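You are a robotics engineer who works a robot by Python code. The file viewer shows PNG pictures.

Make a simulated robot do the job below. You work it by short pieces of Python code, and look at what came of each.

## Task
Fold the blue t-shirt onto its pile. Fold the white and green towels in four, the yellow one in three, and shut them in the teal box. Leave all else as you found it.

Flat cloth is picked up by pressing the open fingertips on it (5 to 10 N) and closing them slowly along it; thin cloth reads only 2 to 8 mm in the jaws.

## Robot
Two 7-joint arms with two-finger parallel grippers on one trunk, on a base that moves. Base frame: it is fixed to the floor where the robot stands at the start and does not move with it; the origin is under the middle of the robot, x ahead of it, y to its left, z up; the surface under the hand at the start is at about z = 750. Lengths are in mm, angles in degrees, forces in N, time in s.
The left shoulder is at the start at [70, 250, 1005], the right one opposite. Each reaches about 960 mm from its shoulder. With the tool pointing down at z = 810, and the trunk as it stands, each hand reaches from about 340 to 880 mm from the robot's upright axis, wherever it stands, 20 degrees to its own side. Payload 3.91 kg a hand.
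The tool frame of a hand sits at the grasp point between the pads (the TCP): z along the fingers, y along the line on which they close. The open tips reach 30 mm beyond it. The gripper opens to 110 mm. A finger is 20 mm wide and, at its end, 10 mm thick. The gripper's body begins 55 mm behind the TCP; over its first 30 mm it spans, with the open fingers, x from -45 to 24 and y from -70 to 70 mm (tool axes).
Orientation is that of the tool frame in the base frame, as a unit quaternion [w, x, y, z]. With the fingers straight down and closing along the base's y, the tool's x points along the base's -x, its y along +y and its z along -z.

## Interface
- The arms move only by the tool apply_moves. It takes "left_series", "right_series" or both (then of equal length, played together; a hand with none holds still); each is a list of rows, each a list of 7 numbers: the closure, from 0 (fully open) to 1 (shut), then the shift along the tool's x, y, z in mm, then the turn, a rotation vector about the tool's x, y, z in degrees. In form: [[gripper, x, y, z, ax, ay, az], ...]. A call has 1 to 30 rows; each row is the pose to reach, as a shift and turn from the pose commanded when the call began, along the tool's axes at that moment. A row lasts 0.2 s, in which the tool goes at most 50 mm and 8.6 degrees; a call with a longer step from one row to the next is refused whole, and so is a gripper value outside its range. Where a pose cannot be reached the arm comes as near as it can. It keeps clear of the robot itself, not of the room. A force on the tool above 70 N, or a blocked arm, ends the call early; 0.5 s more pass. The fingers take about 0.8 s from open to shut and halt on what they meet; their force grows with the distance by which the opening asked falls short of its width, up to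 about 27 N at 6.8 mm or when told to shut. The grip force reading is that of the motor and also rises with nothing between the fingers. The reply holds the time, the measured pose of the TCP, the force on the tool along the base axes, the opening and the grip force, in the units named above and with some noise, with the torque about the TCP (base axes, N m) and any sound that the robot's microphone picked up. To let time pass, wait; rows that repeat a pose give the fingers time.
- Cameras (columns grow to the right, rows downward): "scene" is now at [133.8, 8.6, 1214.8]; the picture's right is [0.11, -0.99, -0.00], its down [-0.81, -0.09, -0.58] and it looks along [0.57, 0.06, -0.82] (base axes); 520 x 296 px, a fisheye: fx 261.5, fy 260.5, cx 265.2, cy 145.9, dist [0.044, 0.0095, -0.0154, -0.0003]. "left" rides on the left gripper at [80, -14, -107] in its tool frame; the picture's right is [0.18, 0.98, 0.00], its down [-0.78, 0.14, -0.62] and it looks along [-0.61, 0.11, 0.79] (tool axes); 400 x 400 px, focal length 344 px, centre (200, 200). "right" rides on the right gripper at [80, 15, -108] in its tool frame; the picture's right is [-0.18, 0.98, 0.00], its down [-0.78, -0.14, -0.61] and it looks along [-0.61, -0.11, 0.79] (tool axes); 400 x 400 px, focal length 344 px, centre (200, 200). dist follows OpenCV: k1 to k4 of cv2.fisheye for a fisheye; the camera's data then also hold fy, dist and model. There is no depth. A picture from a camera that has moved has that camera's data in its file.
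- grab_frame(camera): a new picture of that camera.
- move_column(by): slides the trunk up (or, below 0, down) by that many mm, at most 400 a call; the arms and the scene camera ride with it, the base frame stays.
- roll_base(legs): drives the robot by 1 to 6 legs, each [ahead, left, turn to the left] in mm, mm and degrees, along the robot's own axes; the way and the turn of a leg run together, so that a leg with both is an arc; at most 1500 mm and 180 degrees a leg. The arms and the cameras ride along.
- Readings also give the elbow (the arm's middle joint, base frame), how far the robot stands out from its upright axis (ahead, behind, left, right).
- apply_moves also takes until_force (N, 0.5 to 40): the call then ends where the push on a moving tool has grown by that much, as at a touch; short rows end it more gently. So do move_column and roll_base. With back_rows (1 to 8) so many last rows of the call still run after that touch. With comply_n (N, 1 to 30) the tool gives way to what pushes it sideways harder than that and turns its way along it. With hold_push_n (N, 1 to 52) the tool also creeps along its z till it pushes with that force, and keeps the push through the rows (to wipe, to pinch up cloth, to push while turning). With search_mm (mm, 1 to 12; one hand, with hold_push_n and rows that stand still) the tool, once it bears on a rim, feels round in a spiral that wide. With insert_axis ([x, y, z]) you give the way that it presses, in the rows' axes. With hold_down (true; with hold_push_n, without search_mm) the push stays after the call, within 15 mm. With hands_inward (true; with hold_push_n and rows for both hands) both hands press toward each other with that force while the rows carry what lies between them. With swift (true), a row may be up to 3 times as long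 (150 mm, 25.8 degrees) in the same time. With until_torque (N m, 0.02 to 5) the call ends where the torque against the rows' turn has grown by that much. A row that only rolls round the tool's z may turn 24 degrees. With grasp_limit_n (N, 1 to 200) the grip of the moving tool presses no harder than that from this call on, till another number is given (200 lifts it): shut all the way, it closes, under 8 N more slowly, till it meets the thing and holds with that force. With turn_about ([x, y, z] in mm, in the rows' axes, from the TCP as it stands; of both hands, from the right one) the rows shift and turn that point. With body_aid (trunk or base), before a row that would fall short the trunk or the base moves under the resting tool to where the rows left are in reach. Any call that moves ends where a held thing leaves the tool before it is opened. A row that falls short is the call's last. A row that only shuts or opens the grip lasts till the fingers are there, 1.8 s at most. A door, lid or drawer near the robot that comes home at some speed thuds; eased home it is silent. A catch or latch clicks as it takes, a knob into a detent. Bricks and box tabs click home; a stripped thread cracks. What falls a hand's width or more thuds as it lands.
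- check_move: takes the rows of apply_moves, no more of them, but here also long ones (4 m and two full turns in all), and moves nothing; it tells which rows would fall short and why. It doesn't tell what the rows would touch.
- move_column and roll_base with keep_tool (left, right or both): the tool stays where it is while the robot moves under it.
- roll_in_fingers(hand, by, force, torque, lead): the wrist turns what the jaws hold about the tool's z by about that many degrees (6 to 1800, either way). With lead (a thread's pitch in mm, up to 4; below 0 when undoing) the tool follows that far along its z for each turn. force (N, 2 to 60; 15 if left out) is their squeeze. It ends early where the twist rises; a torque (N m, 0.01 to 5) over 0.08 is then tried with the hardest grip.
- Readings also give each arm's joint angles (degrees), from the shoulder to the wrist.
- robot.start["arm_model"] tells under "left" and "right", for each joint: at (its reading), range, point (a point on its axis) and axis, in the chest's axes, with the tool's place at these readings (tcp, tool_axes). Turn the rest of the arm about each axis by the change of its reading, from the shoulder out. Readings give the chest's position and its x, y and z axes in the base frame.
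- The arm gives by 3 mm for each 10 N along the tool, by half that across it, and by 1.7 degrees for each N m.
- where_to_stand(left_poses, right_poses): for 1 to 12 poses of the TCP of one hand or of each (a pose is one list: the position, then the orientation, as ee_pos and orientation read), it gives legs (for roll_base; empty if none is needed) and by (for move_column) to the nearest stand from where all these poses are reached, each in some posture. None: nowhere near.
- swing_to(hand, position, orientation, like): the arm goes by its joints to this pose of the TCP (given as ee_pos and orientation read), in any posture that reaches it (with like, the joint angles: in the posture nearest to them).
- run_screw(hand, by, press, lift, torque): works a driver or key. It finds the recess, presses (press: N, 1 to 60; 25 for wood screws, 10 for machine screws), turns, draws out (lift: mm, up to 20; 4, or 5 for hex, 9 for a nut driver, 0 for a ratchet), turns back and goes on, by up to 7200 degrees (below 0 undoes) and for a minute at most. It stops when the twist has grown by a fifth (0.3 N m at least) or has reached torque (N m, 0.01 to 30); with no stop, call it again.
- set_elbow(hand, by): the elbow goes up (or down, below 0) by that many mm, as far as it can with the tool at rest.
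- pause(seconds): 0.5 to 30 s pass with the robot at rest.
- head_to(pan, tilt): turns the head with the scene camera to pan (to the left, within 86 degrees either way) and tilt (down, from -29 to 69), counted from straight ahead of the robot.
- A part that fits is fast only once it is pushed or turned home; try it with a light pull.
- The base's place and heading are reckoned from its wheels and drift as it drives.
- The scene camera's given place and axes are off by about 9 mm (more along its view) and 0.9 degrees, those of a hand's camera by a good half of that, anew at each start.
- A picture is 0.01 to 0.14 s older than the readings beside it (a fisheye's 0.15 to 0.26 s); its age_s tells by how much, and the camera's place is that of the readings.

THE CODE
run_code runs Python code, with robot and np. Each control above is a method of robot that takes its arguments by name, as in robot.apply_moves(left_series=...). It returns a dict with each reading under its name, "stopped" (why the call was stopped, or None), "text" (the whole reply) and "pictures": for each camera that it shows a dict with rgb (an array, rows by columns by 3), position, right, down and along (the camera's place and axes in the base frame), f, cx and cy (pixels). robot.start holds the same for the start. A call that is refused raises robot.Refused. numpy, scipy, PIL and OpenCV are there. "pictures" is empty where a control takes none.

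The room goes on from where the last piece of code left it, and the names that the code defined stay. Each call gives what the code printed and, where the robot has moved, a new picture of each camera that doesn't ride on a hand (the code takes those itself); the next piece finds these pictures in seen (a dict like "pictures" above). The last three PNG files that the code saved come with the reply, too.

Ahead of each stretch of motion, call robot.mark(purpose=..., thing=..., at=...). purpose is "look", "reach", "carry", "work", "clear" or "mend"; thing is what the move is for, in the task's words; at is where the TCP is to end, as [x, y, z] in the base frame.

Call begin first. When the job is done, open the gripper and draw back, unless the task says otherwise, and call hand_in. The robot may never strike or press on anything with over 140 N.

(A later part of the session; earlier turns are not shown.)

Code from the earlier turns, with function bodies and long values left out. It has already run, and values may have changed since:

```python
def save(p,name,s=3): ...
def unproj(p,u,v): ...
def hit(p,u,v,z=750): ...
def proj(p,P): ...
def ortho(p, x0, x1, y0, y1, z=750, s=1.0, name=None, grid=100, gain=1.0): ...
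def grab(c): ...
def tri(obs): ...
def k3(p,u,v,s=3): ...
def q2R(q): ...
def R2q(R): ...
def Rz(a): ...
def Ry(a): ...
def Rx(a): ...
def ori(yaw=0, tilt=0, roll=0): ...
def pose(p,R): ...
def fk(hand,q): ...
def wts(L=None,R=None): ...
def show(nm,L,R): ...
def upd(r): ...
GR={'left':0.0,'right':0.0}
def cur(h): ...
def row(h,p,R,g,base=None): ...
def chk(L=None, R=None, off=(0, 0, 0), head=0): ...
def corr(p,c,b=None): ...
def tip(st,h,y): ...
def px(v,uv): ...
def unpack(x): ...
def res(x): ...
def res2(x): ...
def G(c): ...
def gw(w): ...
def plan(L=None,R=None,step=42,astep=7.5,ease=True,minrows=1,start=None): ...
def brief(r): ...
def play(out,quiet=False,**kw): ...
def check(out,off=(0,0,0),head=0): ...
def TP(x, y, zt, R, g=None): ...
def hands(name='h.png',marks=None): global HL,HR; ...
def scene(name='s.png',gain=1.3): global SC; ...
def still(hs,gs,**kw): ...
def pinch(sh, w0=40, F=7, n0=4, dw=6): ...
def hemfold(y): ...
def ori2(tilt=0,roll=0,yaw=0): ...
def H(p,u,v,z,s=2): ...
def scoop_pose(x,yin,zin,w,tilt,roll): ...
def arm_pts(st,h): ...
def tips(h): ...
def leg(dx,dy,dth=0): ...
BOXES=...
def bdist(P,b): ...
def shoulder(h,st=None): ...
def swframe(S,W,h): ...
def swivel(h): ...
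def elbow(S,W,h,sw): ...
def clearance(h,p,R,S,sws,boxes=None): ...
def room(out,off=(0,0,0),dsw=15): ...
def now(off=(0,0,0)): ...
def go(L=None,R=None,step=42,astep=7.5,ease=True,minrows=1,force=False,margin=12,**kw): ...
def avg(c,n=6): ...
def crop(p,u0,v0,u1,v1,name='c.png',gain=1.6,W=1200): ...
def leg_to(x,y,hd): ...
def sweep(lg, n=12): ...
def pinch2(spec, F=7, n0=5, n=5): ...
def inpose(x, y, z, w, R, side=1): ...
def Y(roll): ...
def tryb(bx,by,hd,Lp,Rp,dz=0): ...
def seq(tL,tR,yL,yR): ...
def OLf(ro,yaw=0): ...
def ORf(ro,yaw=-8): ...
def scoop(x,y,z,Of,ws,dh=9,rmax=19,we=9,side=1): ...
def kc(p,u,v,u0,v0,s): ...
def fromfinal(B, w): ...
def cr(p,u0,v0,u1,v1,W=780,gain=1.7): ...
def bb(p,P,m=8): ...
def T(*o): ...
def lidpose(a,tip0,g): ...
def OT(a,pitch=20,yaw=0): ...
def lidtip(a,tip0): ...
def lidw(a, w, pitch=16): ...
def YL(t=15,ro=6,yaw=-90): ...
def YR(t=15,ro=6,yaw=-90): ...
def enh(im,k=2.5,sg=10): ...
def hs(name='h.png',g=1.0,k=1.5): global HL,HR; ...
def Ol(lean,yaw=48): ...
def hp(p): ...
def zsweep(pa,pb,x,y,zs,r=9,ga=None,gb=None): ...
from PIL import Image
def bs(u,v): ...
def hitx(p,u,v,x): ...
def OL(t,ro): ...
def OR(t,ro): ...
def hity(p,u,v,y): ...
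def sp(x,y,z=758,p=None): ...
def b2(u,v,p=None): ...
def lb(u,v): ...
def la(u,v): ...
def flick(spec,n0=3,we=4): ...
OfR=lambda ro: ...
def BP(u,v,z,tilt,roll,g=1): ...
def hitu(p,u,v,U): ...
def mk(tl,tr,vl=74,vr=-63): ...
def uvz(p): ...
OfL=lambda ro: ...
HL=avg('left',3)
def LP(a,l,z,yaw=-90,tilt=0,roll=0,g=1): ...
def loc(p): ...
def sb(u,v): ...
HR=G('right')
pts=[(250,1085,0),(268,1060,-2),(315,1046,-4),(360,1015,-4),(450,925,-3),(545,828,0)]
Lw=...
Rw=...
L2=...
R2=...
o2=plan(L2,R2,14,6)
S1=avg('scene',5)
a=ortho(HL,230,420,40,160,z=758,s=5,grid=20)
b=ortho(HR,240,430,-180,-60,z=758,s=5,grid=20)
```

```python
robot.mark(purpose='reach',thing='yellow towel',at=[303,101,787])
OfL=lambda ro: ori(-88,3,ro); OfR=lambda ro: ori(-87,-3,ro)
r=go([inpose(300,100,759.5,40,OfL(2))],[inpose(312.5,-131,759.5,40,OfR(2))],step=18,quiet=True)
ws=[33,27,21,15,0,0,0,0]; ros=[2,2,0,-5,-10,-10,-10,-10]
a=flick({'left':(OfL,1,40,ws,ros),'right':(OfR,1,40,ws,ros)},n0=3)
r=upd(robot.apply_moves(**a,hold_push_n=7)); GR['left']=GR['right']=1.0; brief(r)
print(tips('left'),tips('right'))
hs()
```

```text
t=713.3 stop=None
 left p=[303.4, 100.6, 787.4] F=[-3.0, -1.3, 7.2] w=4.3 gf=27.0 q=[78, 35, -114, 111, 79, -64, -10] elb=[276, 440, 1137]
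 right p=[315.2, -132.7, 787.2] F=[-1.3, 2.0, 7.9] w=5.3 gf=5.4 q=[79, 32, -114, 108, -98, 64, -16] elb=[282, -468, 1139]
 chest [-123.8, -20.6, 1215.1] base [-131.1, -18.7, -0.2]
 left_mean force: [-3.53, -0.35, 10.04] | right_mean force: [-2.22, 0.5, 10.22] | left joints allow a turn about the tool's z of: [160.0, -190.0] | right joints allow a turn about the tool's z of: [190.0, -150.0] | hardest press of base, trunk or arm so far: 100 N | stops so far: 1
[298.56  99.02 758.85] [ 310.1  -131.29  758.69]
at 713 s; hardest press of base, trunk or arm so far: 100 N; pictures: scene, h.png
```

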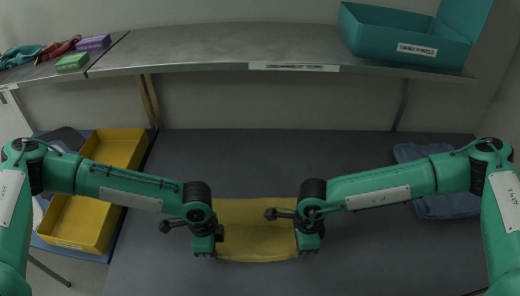

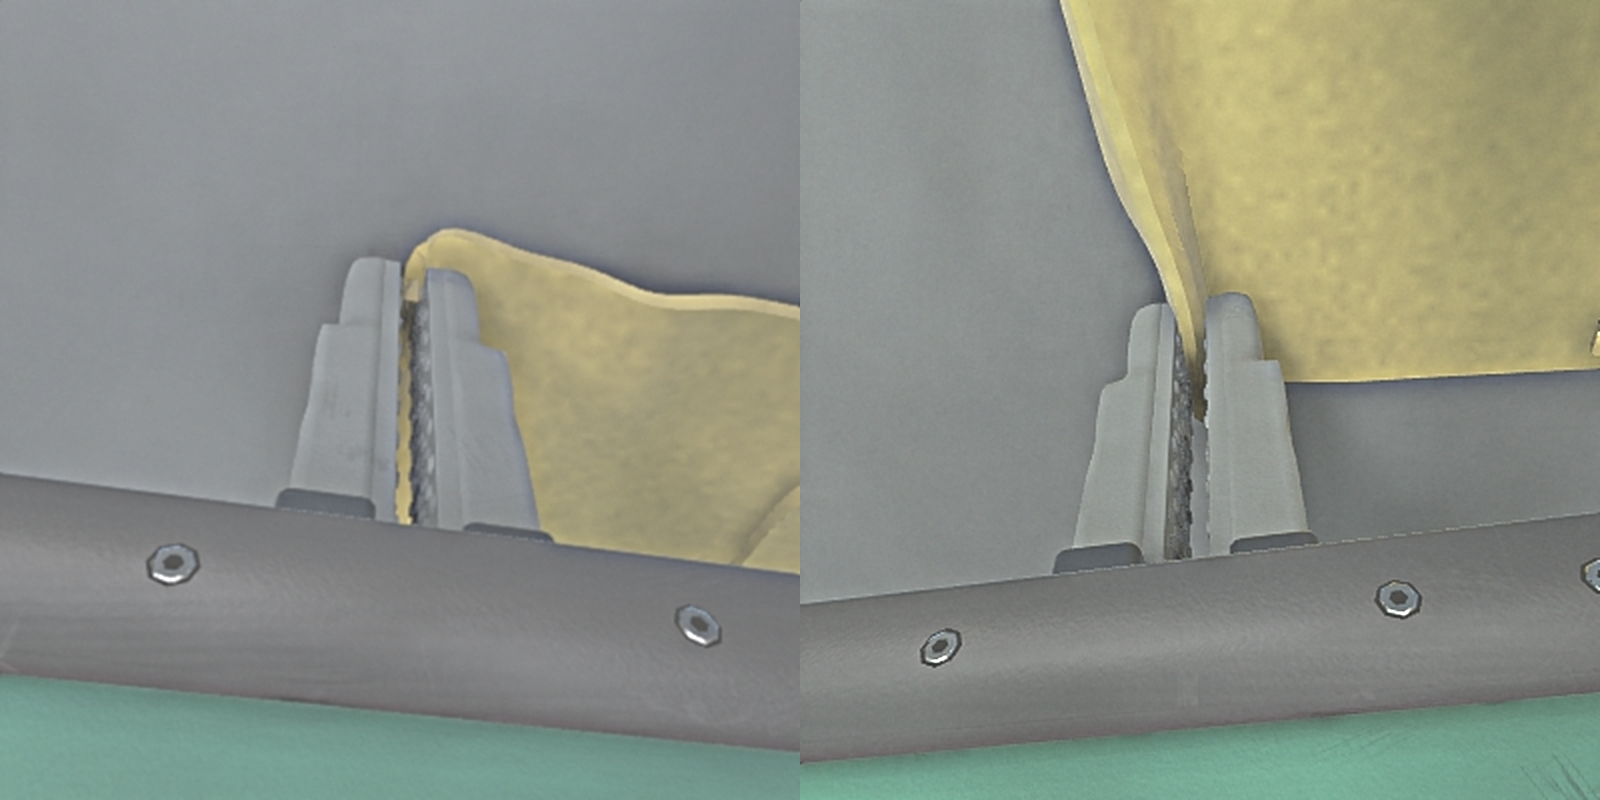

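```python
robot.mark(purpose='work',thing='yellow towel',at=[462,112,805])
Lw=[TP(301,99,769,ori(-88,3,-9),1),TP(338,102,806,ori(-87,4,-5),1),TP(384,105,834,ori(-87,4,-5),1),TP(422,108,808,ori(-87,4,-12),1),TP(450,110,782,ori(-87,4,-18),1)]
Rw=[TP(312,-131,769,ori(-87,-3,-9),1),TP(348,-128,805,ori(-87,-4,-5),1),TP(393,-125,831,ori(-87,-4,-5),1),TP(429,-122,807,ori(-87,-4,-12),1),TP(456,-120,782,ori(-87,-4,-18),1)]
o2=plan(Lw,Rw,20,6); print(check(o2),room(o2),len(o2['left']))
r=go(Lw,Rw,step=20,astep=6)
S1=avg('scene',5); hs()
ortho(S1,300,600,-230,230,z=765,s=2.8,name='o.png',grid=50,gain=1.6)
```

```text
every row is in reach {'left': (89, 'fore/shelf', 10), 'right': (84, 'fore/shelf', 10)} 12
t=716.1 stop=None
 left p=[458.7, 113.0, 806.2] F=[-1.1, -0.3, -0.1] w=4.1 gf=27.2 q=[78, 28, -106, 79, 101, -74, -39] elb=[300, 395, 1135]
 right p=[465.8, -121.9, 806.3] F=[0.1, 0.8, 0.7] w=5.5 gf=5.9 q=[79, 22, -107, 75, -78, 76, -43] elb=[312, -402, 1135]
 chest [-121.3, -20.6, 1215.7] base [-131.1, -18.7, -0.2]
 left joints allow a turn about the tool's z of: [130.0, -220.0] | right joints allow a turn about the tool's z of: [220.0, -120.0] | hardest press of base, trunk or arm so far: 100 N | stops so far: 1
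at 716 s; hardest press of base, trunk or arm so far: 100 N; pictures: scene, h.png, o.png
```

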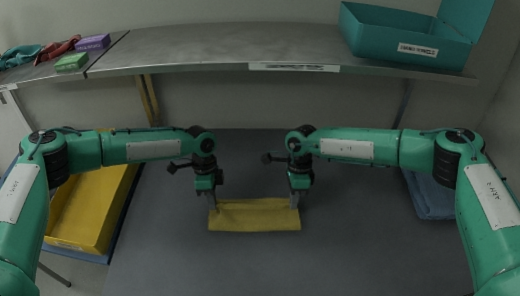

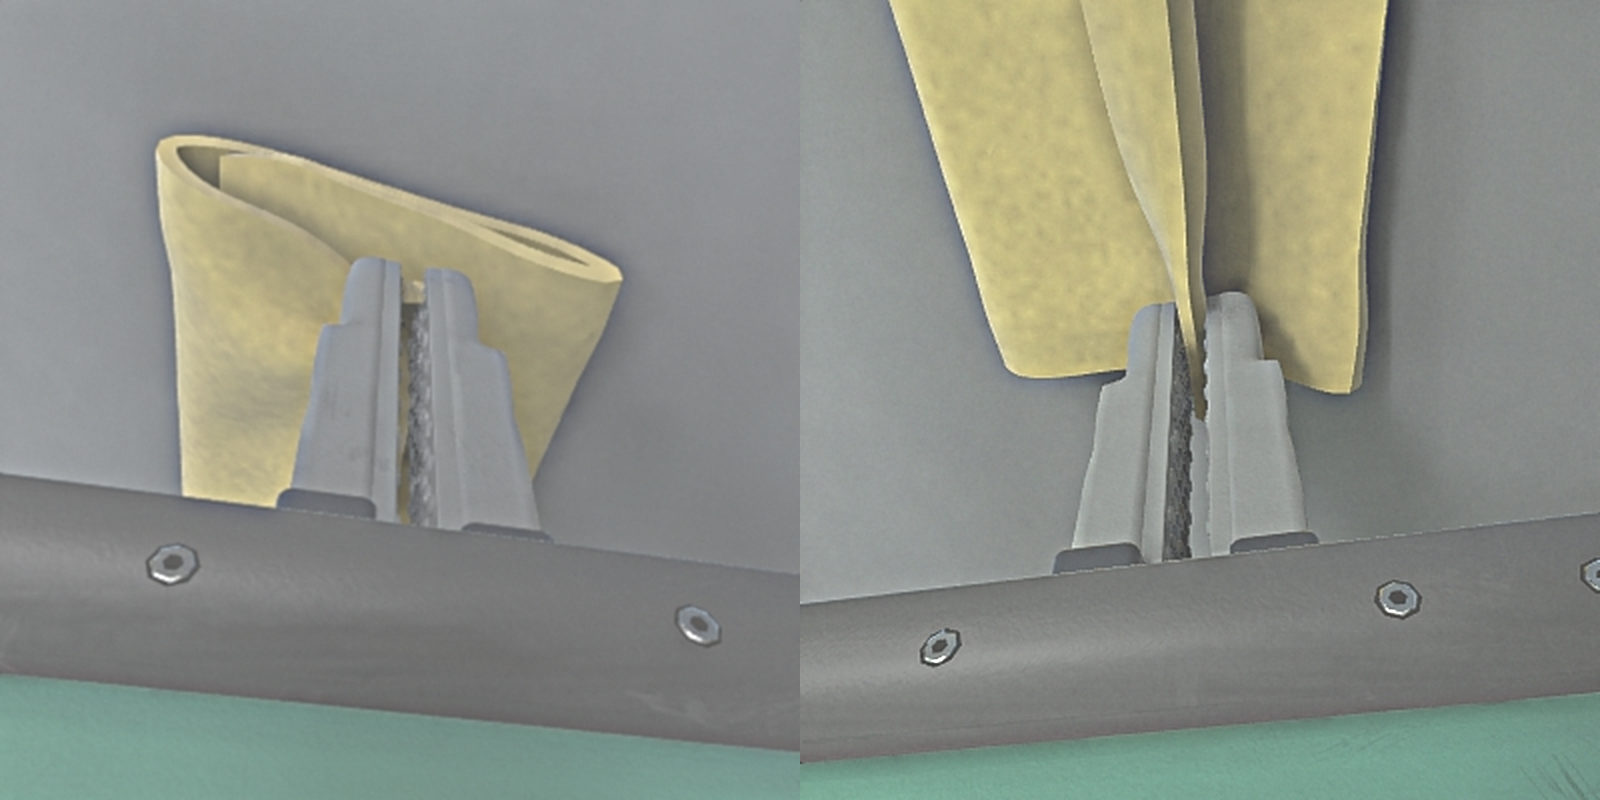

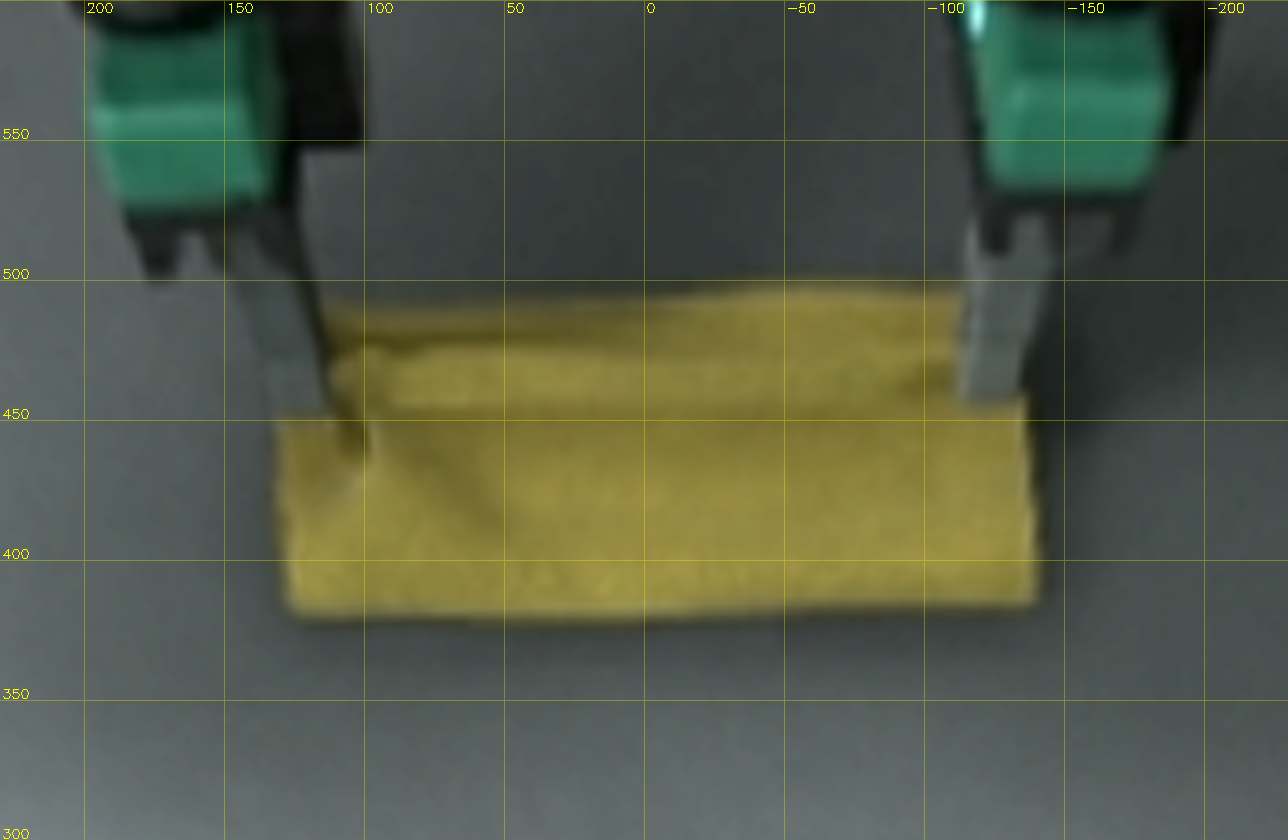

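```python
robot.mark(purpose='work',thing='yellow towel',at=[467,112,803])
L1_=[TP(457,110,776,ori(-87,3,-20),1)]; R1_=[TP(463,-120,775,ori(-87,-3,-20),1)]
L2=[TP(461,110,776,ori(-87,3,-18),gw(22)),TP(482,111,776,ori(-87,3,-14),gw(24)),TP(503,112,777,ori(-87,3,-10),gw(24))]
R2=[TP(467,-120,775,ori(-87,-3,-18),gw(22)),TP(488,-119,776,ori(-87,-3,-14),gw(24)),TP(509,-118,777,ori(-87,-3,-10),gw(24))]
L3=[TP(490,108,812,ori(-87,5,-2),gw(30)),TP(396,73,822,ori(-88,9,12),gw(50))]
R3=[TP(496,-112,812,ori(-87,-2,-2),gw(30)),TP(400,-68,822,ori(-88,-1,12),gw(50))]
o2=plan(L1_+L2+L3,R1_+R2+R3,14,6); print(check(o2),room(o2))
r=go(L1_,R1_,step=8,quiet=True)
robot.mark(purpose='clear',thing='yellow towel',at=[508,114,805])
r=go(L2,R2,step=11,quiet=True)
robot.mark(purpose='reach',thing='yellow towel',at=[390,78,850])
r=go(L3,R3,step=28)
S1=avg('scene',5); hs()
a=ortho(HL,340,540,-60,170,z=770,s=3.6,grid=20); b=ortho(HR,340,540,-180,30,z=770,s=3.6,grid=20)
Image.fromarray(np.hstack([a,b])).save('a.png')
```

```text
every row is in reach {'left': (73, 'fore/shelf', 6), 'right': (67, 'fore/shelf', 6)}
t=721.0 stop=None
 left p=[389.3, 77.4, 849.9] F=[-1.3, 0.1, 0.2] w=50.9 gf=0.1 q=[84, 35, -112, 114, 61, -60, 1] elb=[281, 442, 1174]
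 right p=[393.5, -68.7, 850.3] F=[0.1, 0.7, 0.6] w=48.5 gf=0.1 q=[87, 23, -114, 108, -114, 65, 1] elb=[316, -412, 1187]
 chest [-121.9, -20.3, 1214.5] base [-131.1, -18.7, -0.2]
 left joints allow a turn about the tool's z of: [190.0, -240.0] | right joints allow a turn about the tool's z of: [220.0, -180.0] | hardest press of base, trunk or arm so far: 100 N | stops so far: 1
at 721 s; hardest press of base, trunk or arm so far: 100 N; pictures: scene, h.png, a.png
```

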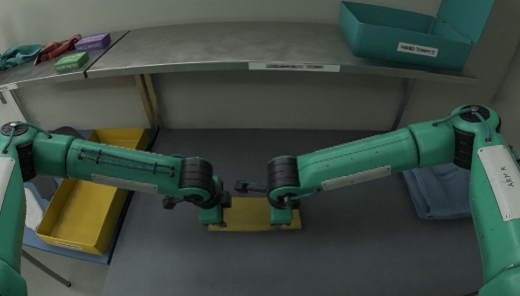

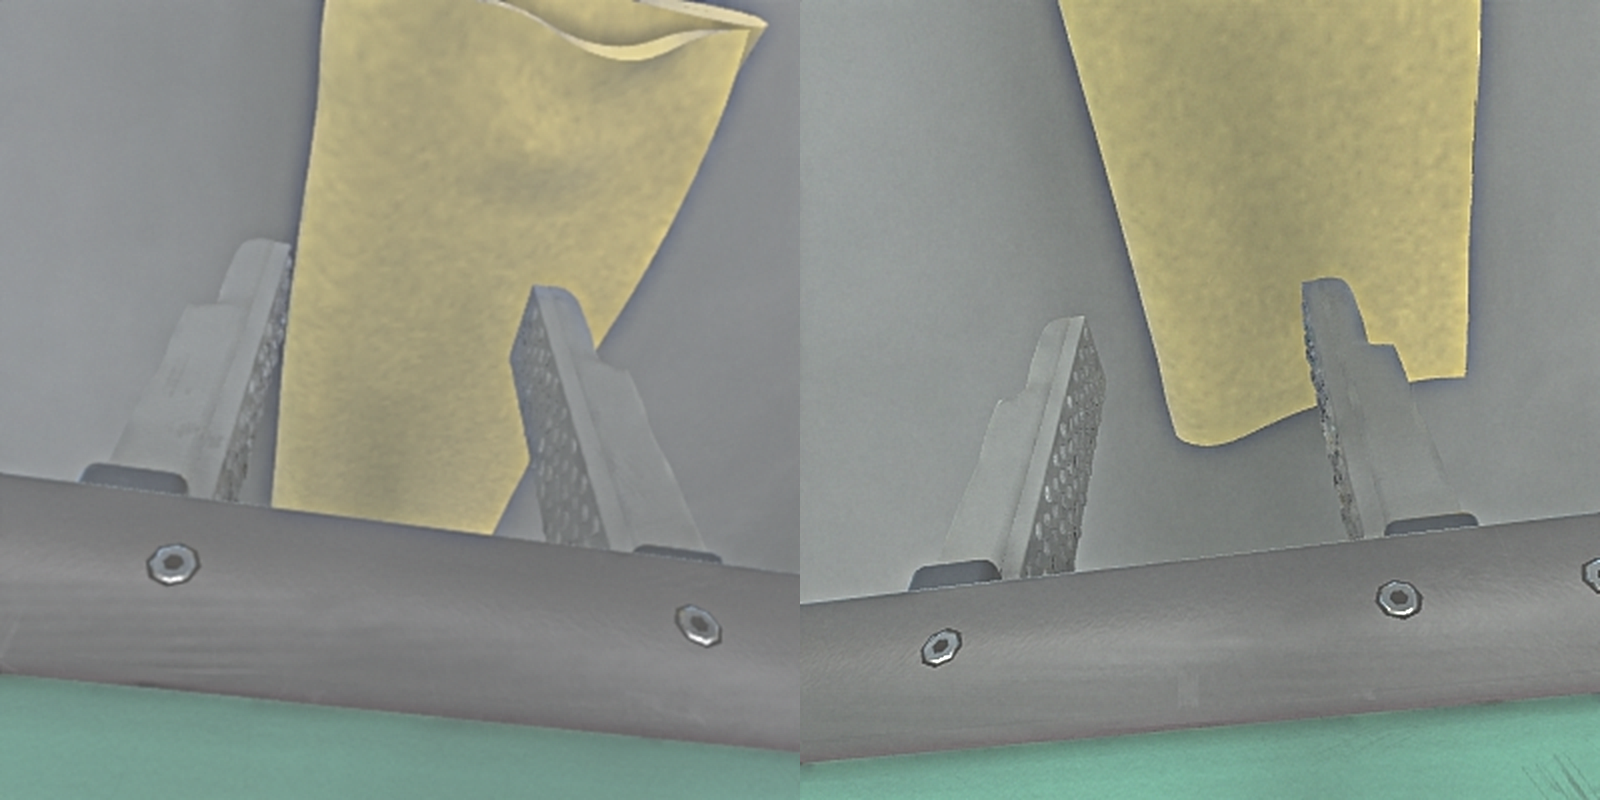

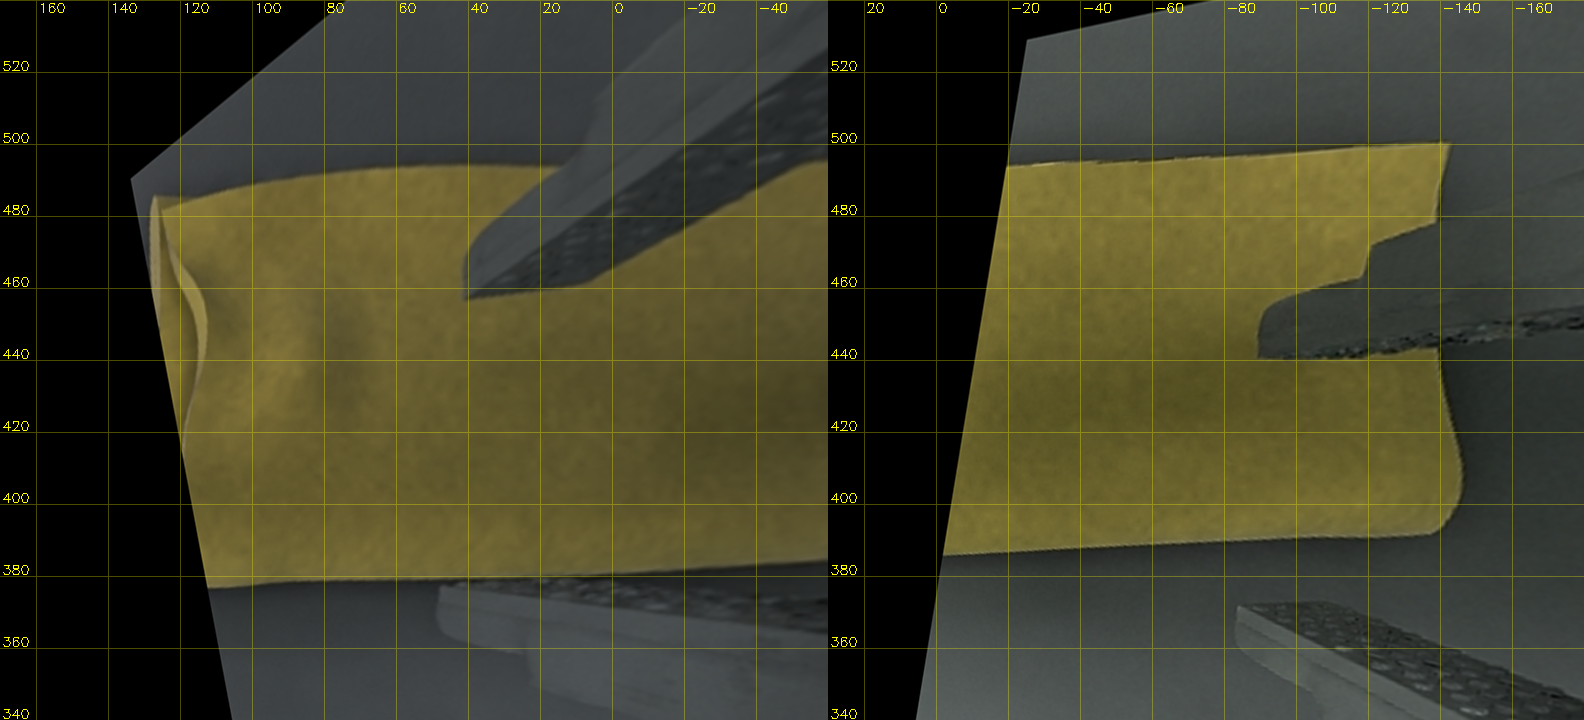

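```python
print(tips('left'), tips('right'), GR)
hs()
```

```text
[395.55  73.29 821.88] [399.44 -67.86 821.93] {'left': 0.5454545454545454, 'right': 0.5454545454545454}
at 721 s; hardest press of base, trunk or arm so far: 100 N; pictures: h.png
```

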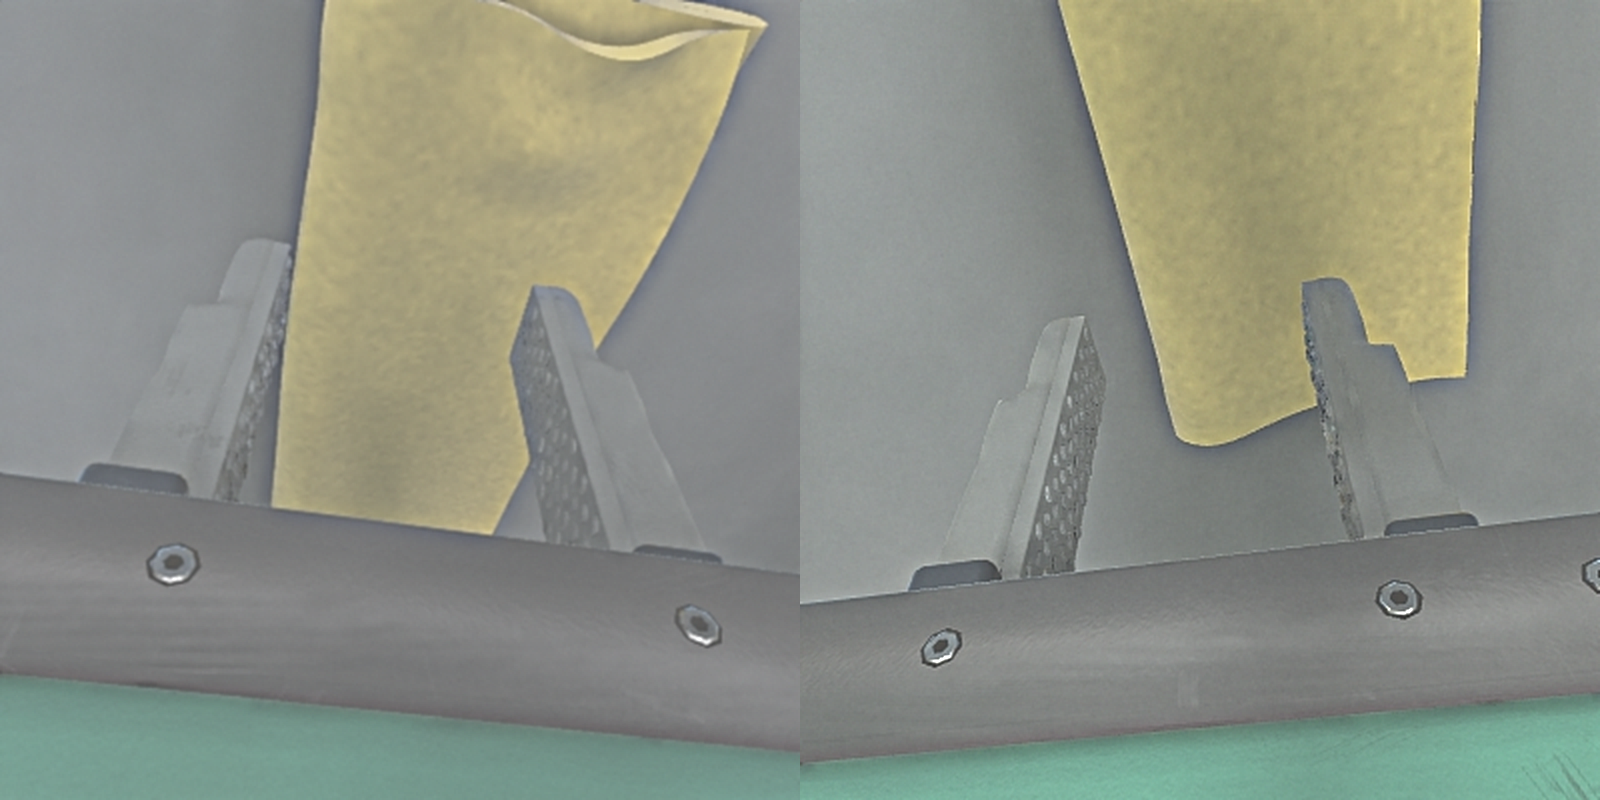

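```python
SC=avg('scene',3)
Image.fromarray(cr(SC,100,40,430,296,1320,1.2)).save('s.png')
a=ortho(HL,330,560,-200,200,z=765,s=2.2,grid=50); b=ortho(HR,330,560,-200,200,z=765,s=2.2,grid=50)
Image.fromarray(np.vstack([a,b])).save('o.png')
print(BOXES)
```

```text
{'shelf': ((543, -650, 1170), (850, 1500, 1191)), 'wall': ((840, -2000, 0), (1000, 2000, 3000)), 'rshelf': ((-800, -1100, 1170), (120, -822, 1330)), 'box': ((564, -575, 1185), (806, -243, 1285)), 'lid0': ((560, -630, 1270), (800, -562.0, 1360)), 'lid1': ((560, -630, 1360), (800, -566.62, 1440)), 'lid2': ((560, -630, 1440), (800, -571.42, 1520)), 'lid3': ((560, -630, 1520), (800, -576.22, 1612))}
at 721 s; hardest press of base, trunk or arm so far: 100 N; pictures: s.png, o.png
```

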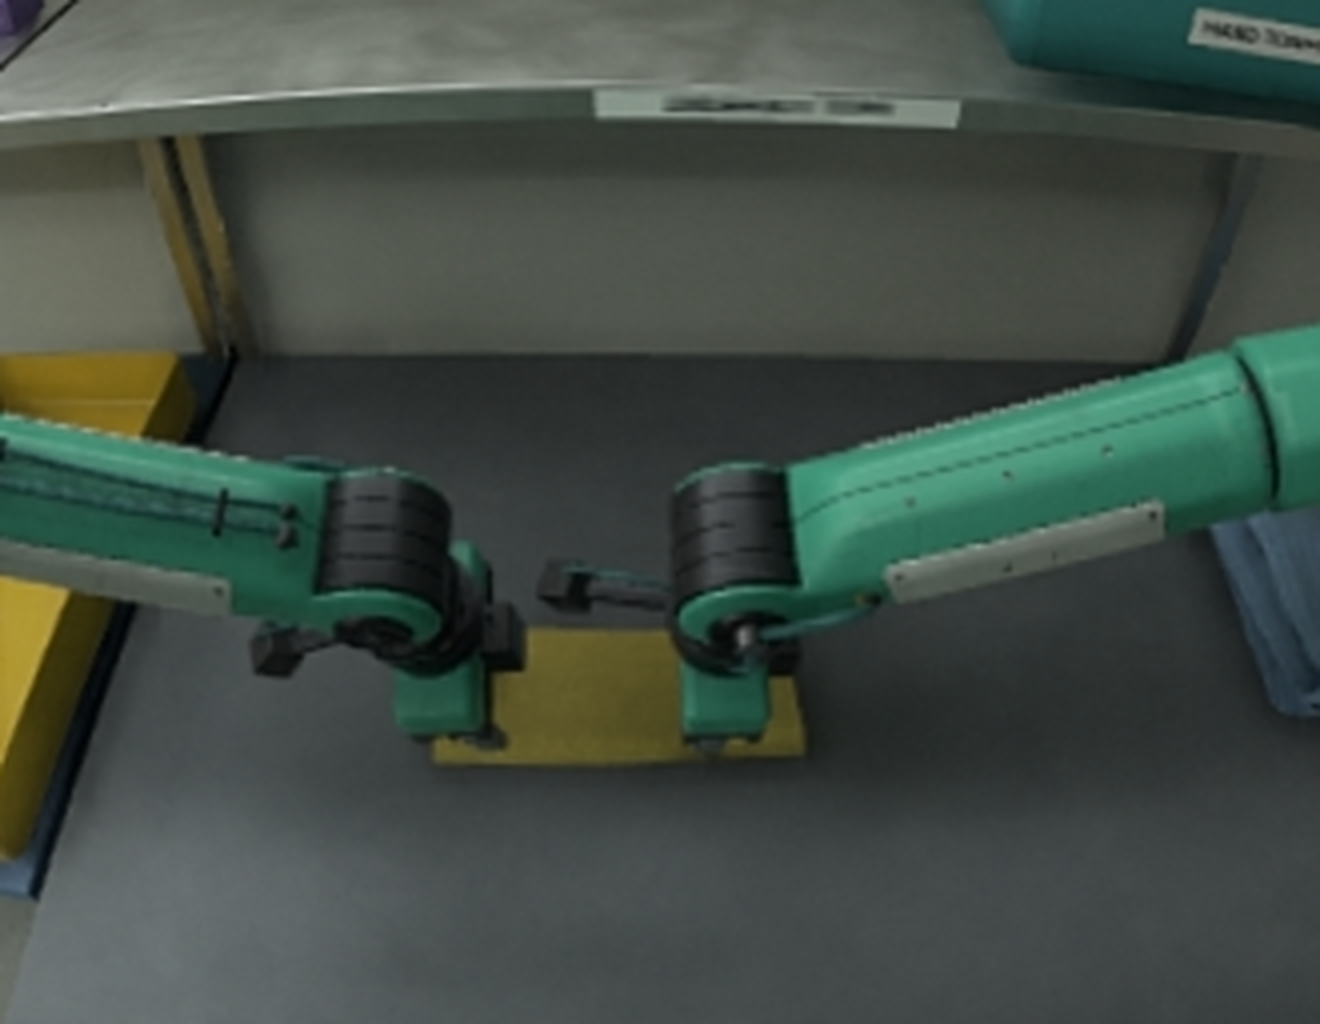

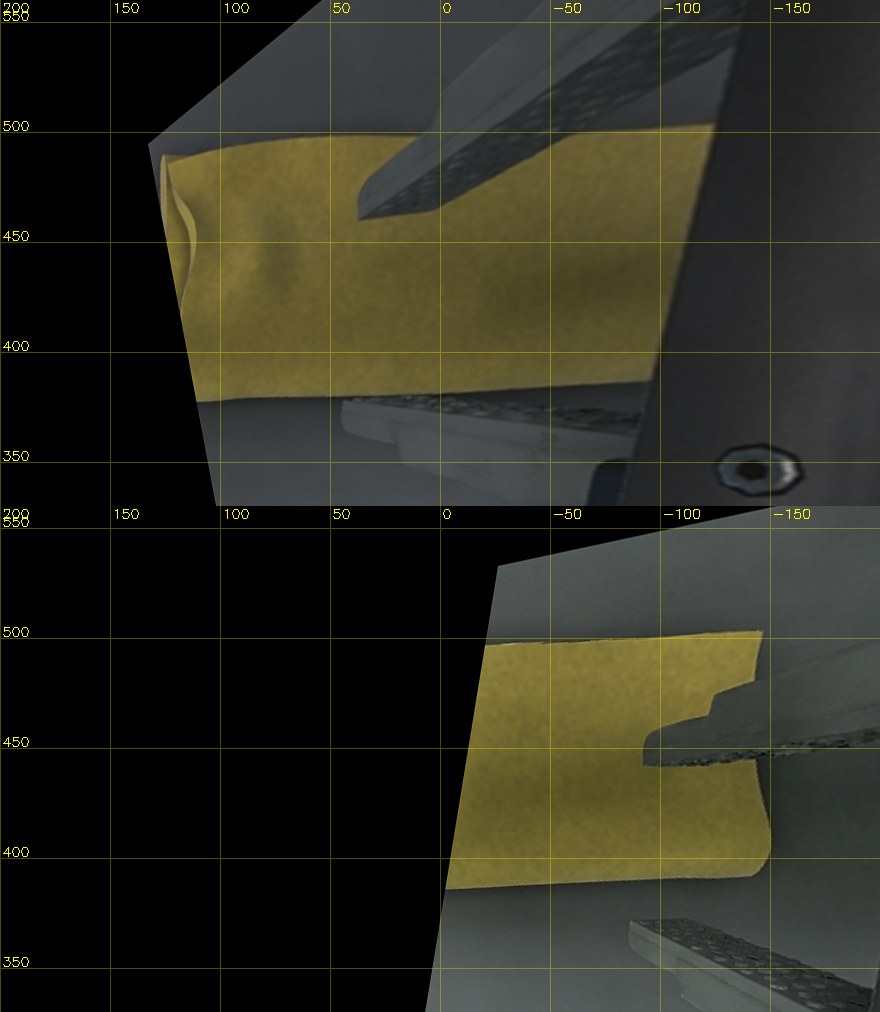

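```python
OfL=lambda ro: ori(-88,9,ro); OfR=lambda ro: ori(-88,-1,ro)
robot.mark(purpose='reach',thing='yellow towel',at=[400,0,790])
r=go([inpose(417,71,769,56,OfL(11))],[inpose(427,-69,769,56,OfR(11))],step=25)
ws=[50,43,36,30,24,20,0,0,0,0]; ros=[12,14,16,19,22,24,26,26,26,26]
a=flick({'left':(OfL,1,56,ws,ros),'right':(OfR,1,56,ws,ros)},n0=4,we=10)
r=upd(robot.apply_moves(**a,hold_push_n=7)); GR['left']=GR['right']=1.0
brief(r); print(tips('left'),tips('right'))
hs()
```

```text
t=722.4 stop=None
 left p=[383.8, 73.0, 791.8] F=[-1.1, 0.1, 0.1] w=57.1 gf=0.1 q=[78, 33, -114, 109, 57, -56, 2] elb=[282, 430, 1137]
 right p=[394.3, -70.9, 792.0] F=[0.1, 0.7, 0.6] w=56.4 gf=0.1 q=[81, 21, -116, 103, -119, 63, 1] elb=[315, -402, 1150]
 chest [-121.9, -20.3, 1214.5] base [-131.1, -18.7, -0.2]
 left joints allow a turn about the tool's z of: [190.0, -240.0] | right joints allow a turn about the tool's z of: [220.0, -180.0] | hardest press of base, trunk or arm so far: 100 N | stops so far: 1
t=725.6 stop=None
 left p=[401.3, 72.4, 789.4] F=[-2.8, -1.6, 5.3] w=7.0 gf=18.3 q=[74, 33, -113, 111, 34, -61, 14] elb=[275, 430, 1114]
 right p=[411.1, -70.2, 788.9] F=[0.7, 1.9, 5.9] w=8.4 gf=26.5 q=[79, 22, -118, 106, -140, 65, 13] elb=[311, -404, 1135]
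 chest [-123.5, -20.5, 1214.7] base [-131.1, -18.7, -0.2]
 left_mean force: [-1.95, -1.57, 3.89] | right_mean force: [0.07, 1.43, 5.47] | left joints allow a turn about the tool's z of: [220.0, -240.0] | right joints allow a turn about the tool's z of: [200.0, -210.0] | hardest press of base, trunk or arm so far: 100 N | stops so far: 1
[414.23  68.8  763.69] [423.94 -69.21 762.92]
at 726 s; hardest press of base, trunk or arm so far: 100 N; pictures: scene, h.png
```

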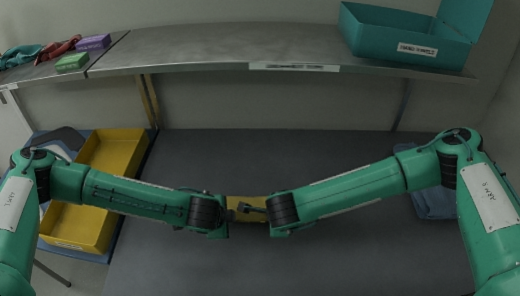

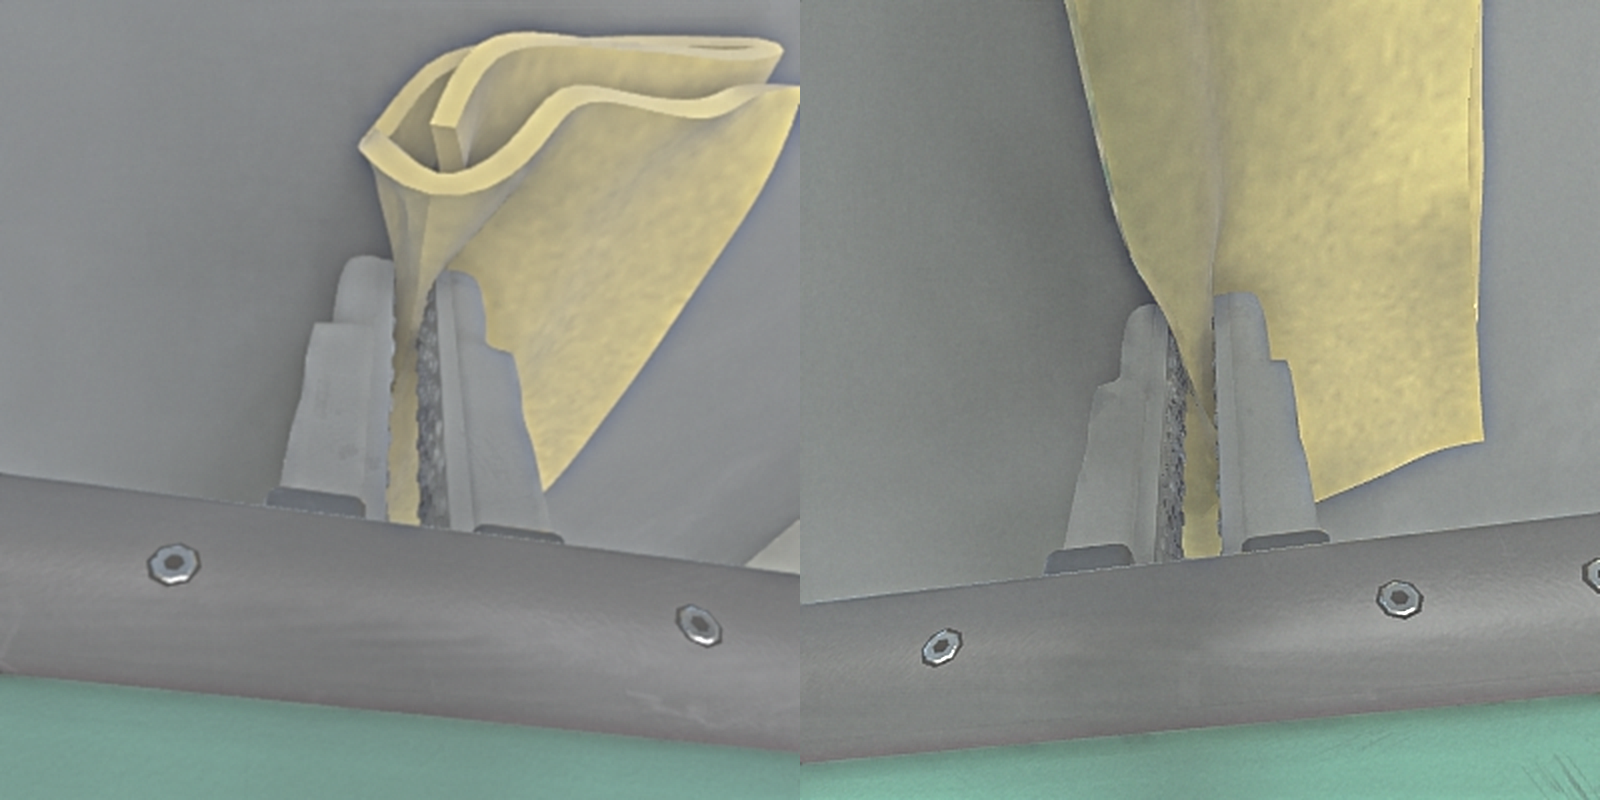

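```python
robot.mark(purpose='carry',thing='yellow towel',at=[415,0,840])
r=go([TP(421,69,812,OfL(26),1)],[TP(429,-69,812,OfR(26),1)],step=20)
hs()
```

```text
t=726.8 stop=None
 left p=[408.1, 73.7, 836.3] F=[-1.5, -0.5, -0.7] w=7.0 gf=18.4 q=[79, 35, -111, 115, 40, -63, 12] elb=[276, 440, 1141]
 right p=[416.3, -70.2, 835.5] F=[0.1, 1.3, 0.1] w=7.7 gf=24.3 q=[83, 23, -115, 109, -134, 67, 10] elb=[313, -413, 1163]
 chest [-122.1, -20.4, 1214.6] base [-131.1, -18.7, -0.2]
 left joints allow a turn about the tool's z of: [210.0, -240.0] | right joints allow a turn about the tool's z of: [200.0, -210.0] | hardest press of base, trunk or arm so far: 100 N | stops so far: 1
at 727 s; hardest press of base, trunk or arm so far: 100 N; pictures: scene, h.png
```

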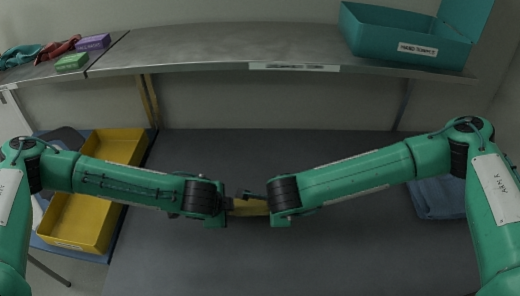

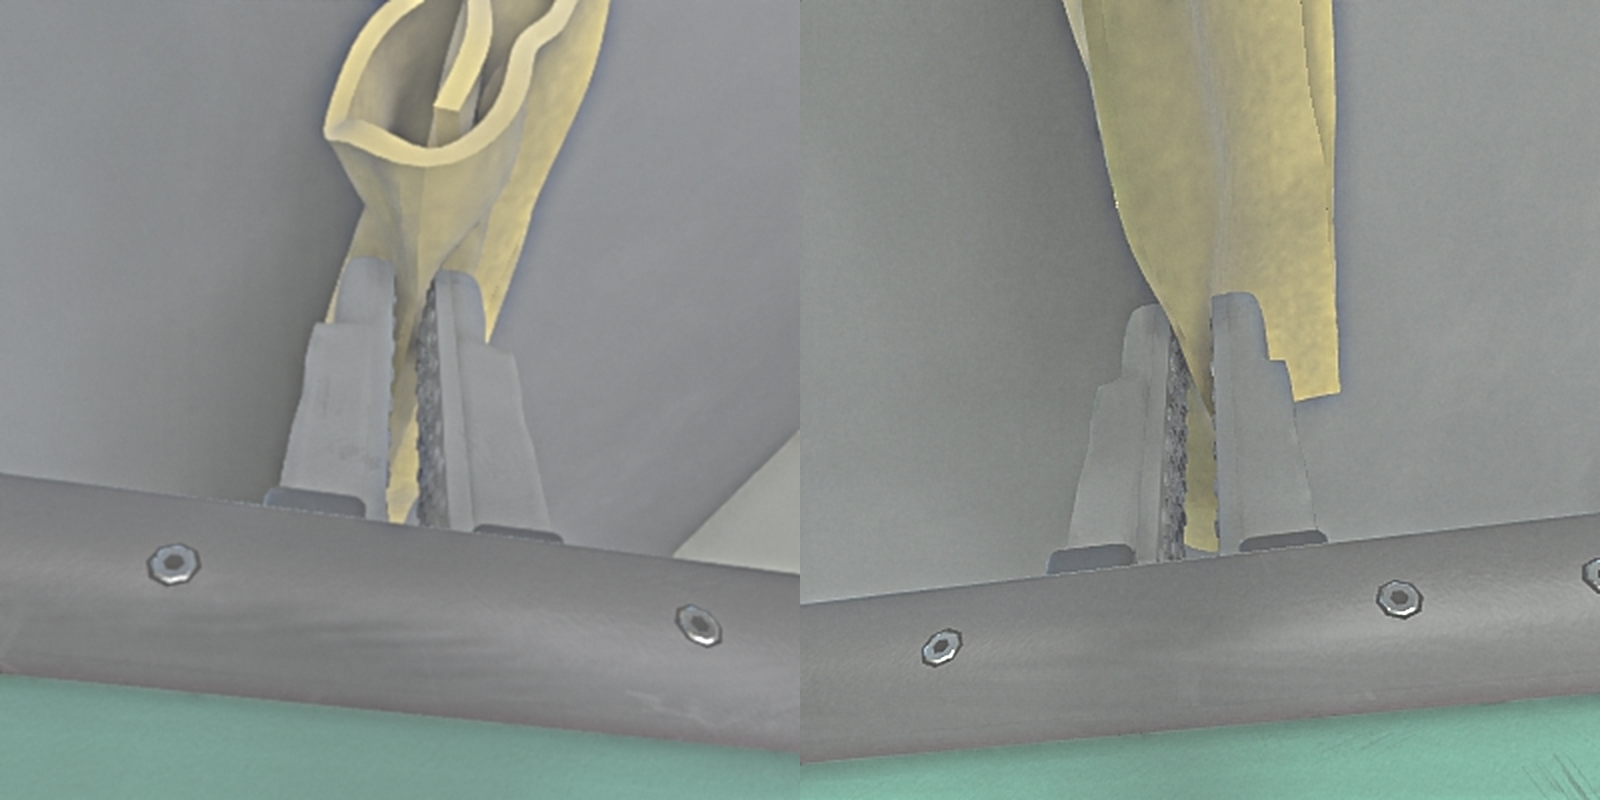

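```python
robot.mark(purpose='carry',thing='yellow towel',at=[415,0,1470])
r=go([TP(428,69,900,OfL(26),1),TP(428,69,1170,OfL(26),1)],[TP(433,-69,900,OfR(26),1),TP(431,-69,1170,OfR(26),1)],step=40)
hs()
print(now((0,0,275)), sweep(leg_to(-55,-138,-15)))
```

```text
t=729.5 stop=None
 left p=[414.9, 71.1, 1196.1] F=[-1.3, -0.7, -0.5] w=7.0 gf=17.6 q=[112, 38, -90, 118, 86, -82, -4] elb=[251, 455, 1339]
 right p=[419.7, -69.3, 1196.4] F=[0.1, 1.0, 0.2] w=7.7 gf=25.1 q=[115, 28, -94, 112, -92, 85, -7] elb=[271, -441, 1367]
 chest [-122.2, -20.3, 1215.2] base [-131.1, -18.7, -0.2]
 left joints allow a turn about the tool's z of: [160.0, -170.0] | right joints allow a turn about the tool's z of: [180.0, -160.0] | hardest press of base, trunk or arm so far: 100 N | stops so far: 1
{'left': (360, 'hand/shelf'), 'right': (258, 'upper/lid3')} ({'left': (37, 'hand/box'), 'right': (55, 'hand/box')}, 319)
at 730 s; hardest press of base, trunk or arm so far: 100 N; pictures: scene, h.png
```

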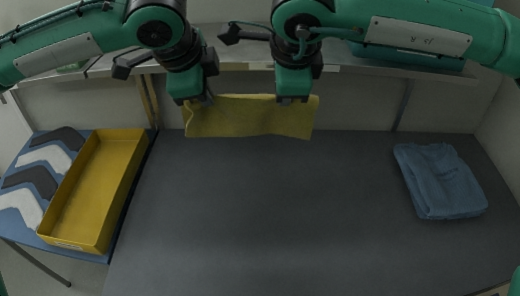

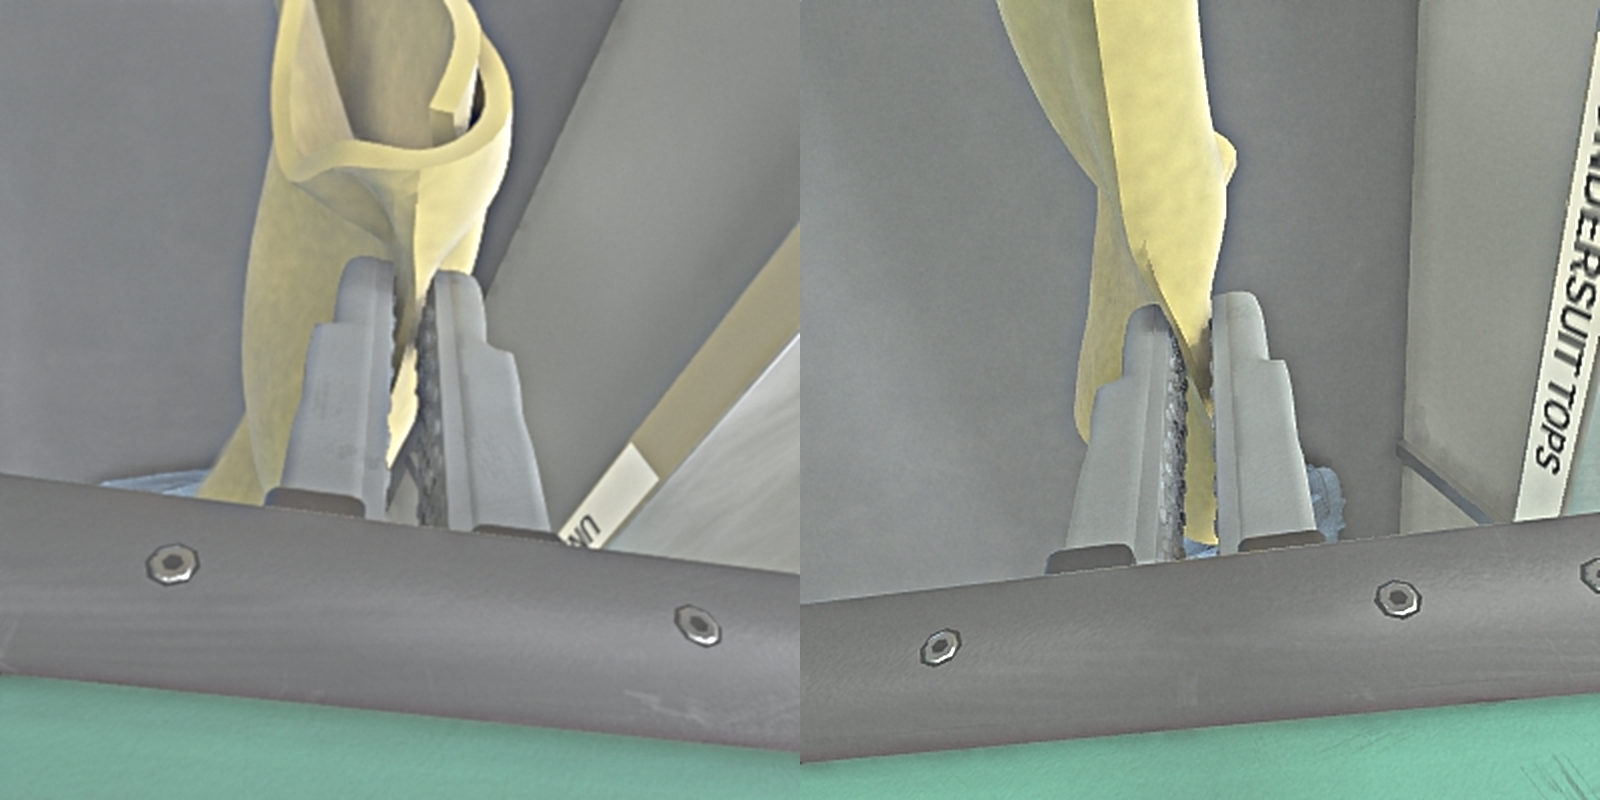

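```python
robot.mark(purpose='carry',thing='yellow towel',at=[470,-285,1470])
r=upd(robot.move_column(by=275)); brief(r)
lg=leg_to(-55,-138,-15); sw=sweep(lg); print(lg,sw)
if min(v[0] for v in sw[0].values())>30 and sw[1]>305:
    r=upd(robot.roll_base(legs=[lg])); brief(r)
print(tips('left'),tips('right'),uvz(tips('left')),uvz(tips('right')))
hs()
```

```text
t=734.4 stop=None
 left p=[415.6, 71.1, 1469.7] F=[-1.3, -0.5, -0.8] w=7.0 gf=18.1 q=[112, 38, -91, 118, 86, -82, -3] elb=[250, 455, 1615]
 right p=[420.2, -69.2, 1470.4] F=[0.1, 0.9, 0.3] w=7.7 gf=24.4 q=[115, 28, -94, 113, -92, 85, -7] elb=[271, -441, 1643]
 chest [-120.9, -20.5, 1490.5] base [-131.1, -18.7, -0.2]
 hardest press of base, trunk or arm so far: 100 N | stops so far: 1
[91.46376018212295, -108.4886650509522, -14.8] ({'left': (260, 'hand/box'), 'right': (203, 'hand/lid2')}, 319)
t=736.7 stop=None
 left p=[494.6, -194.5, 1470.4] F=[-1.2, 0.3, -0.2] w=6.7 gf=17.8 q=[112, 38, -91, 118, 86, -82, -3] elb=[436, 222, 1614]
 right p=[463.3, -331.2, 1471.1] F=[0.1, 0.8, 0.0] w=7.4 gf=24.3 q=[115, 28, -94, 113, -92, 85, -7] elb=[224, -651, 1643]
 chest [-45.8, -143.9, 1490.4] base [-55.3, -138.6, -15.3]
 hardest press of base, trunk or arm so far: 100 N | stops so far: 1
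[ 506.1  -201.38 1444.68] [ 475.8  -333.68 1445.05] [ -80.  196. 1445.] [-102.   63. 1445.]
at 738 s; hardest press of base, trunk or arm so far: 100 N; pictures: scene, h.png
```

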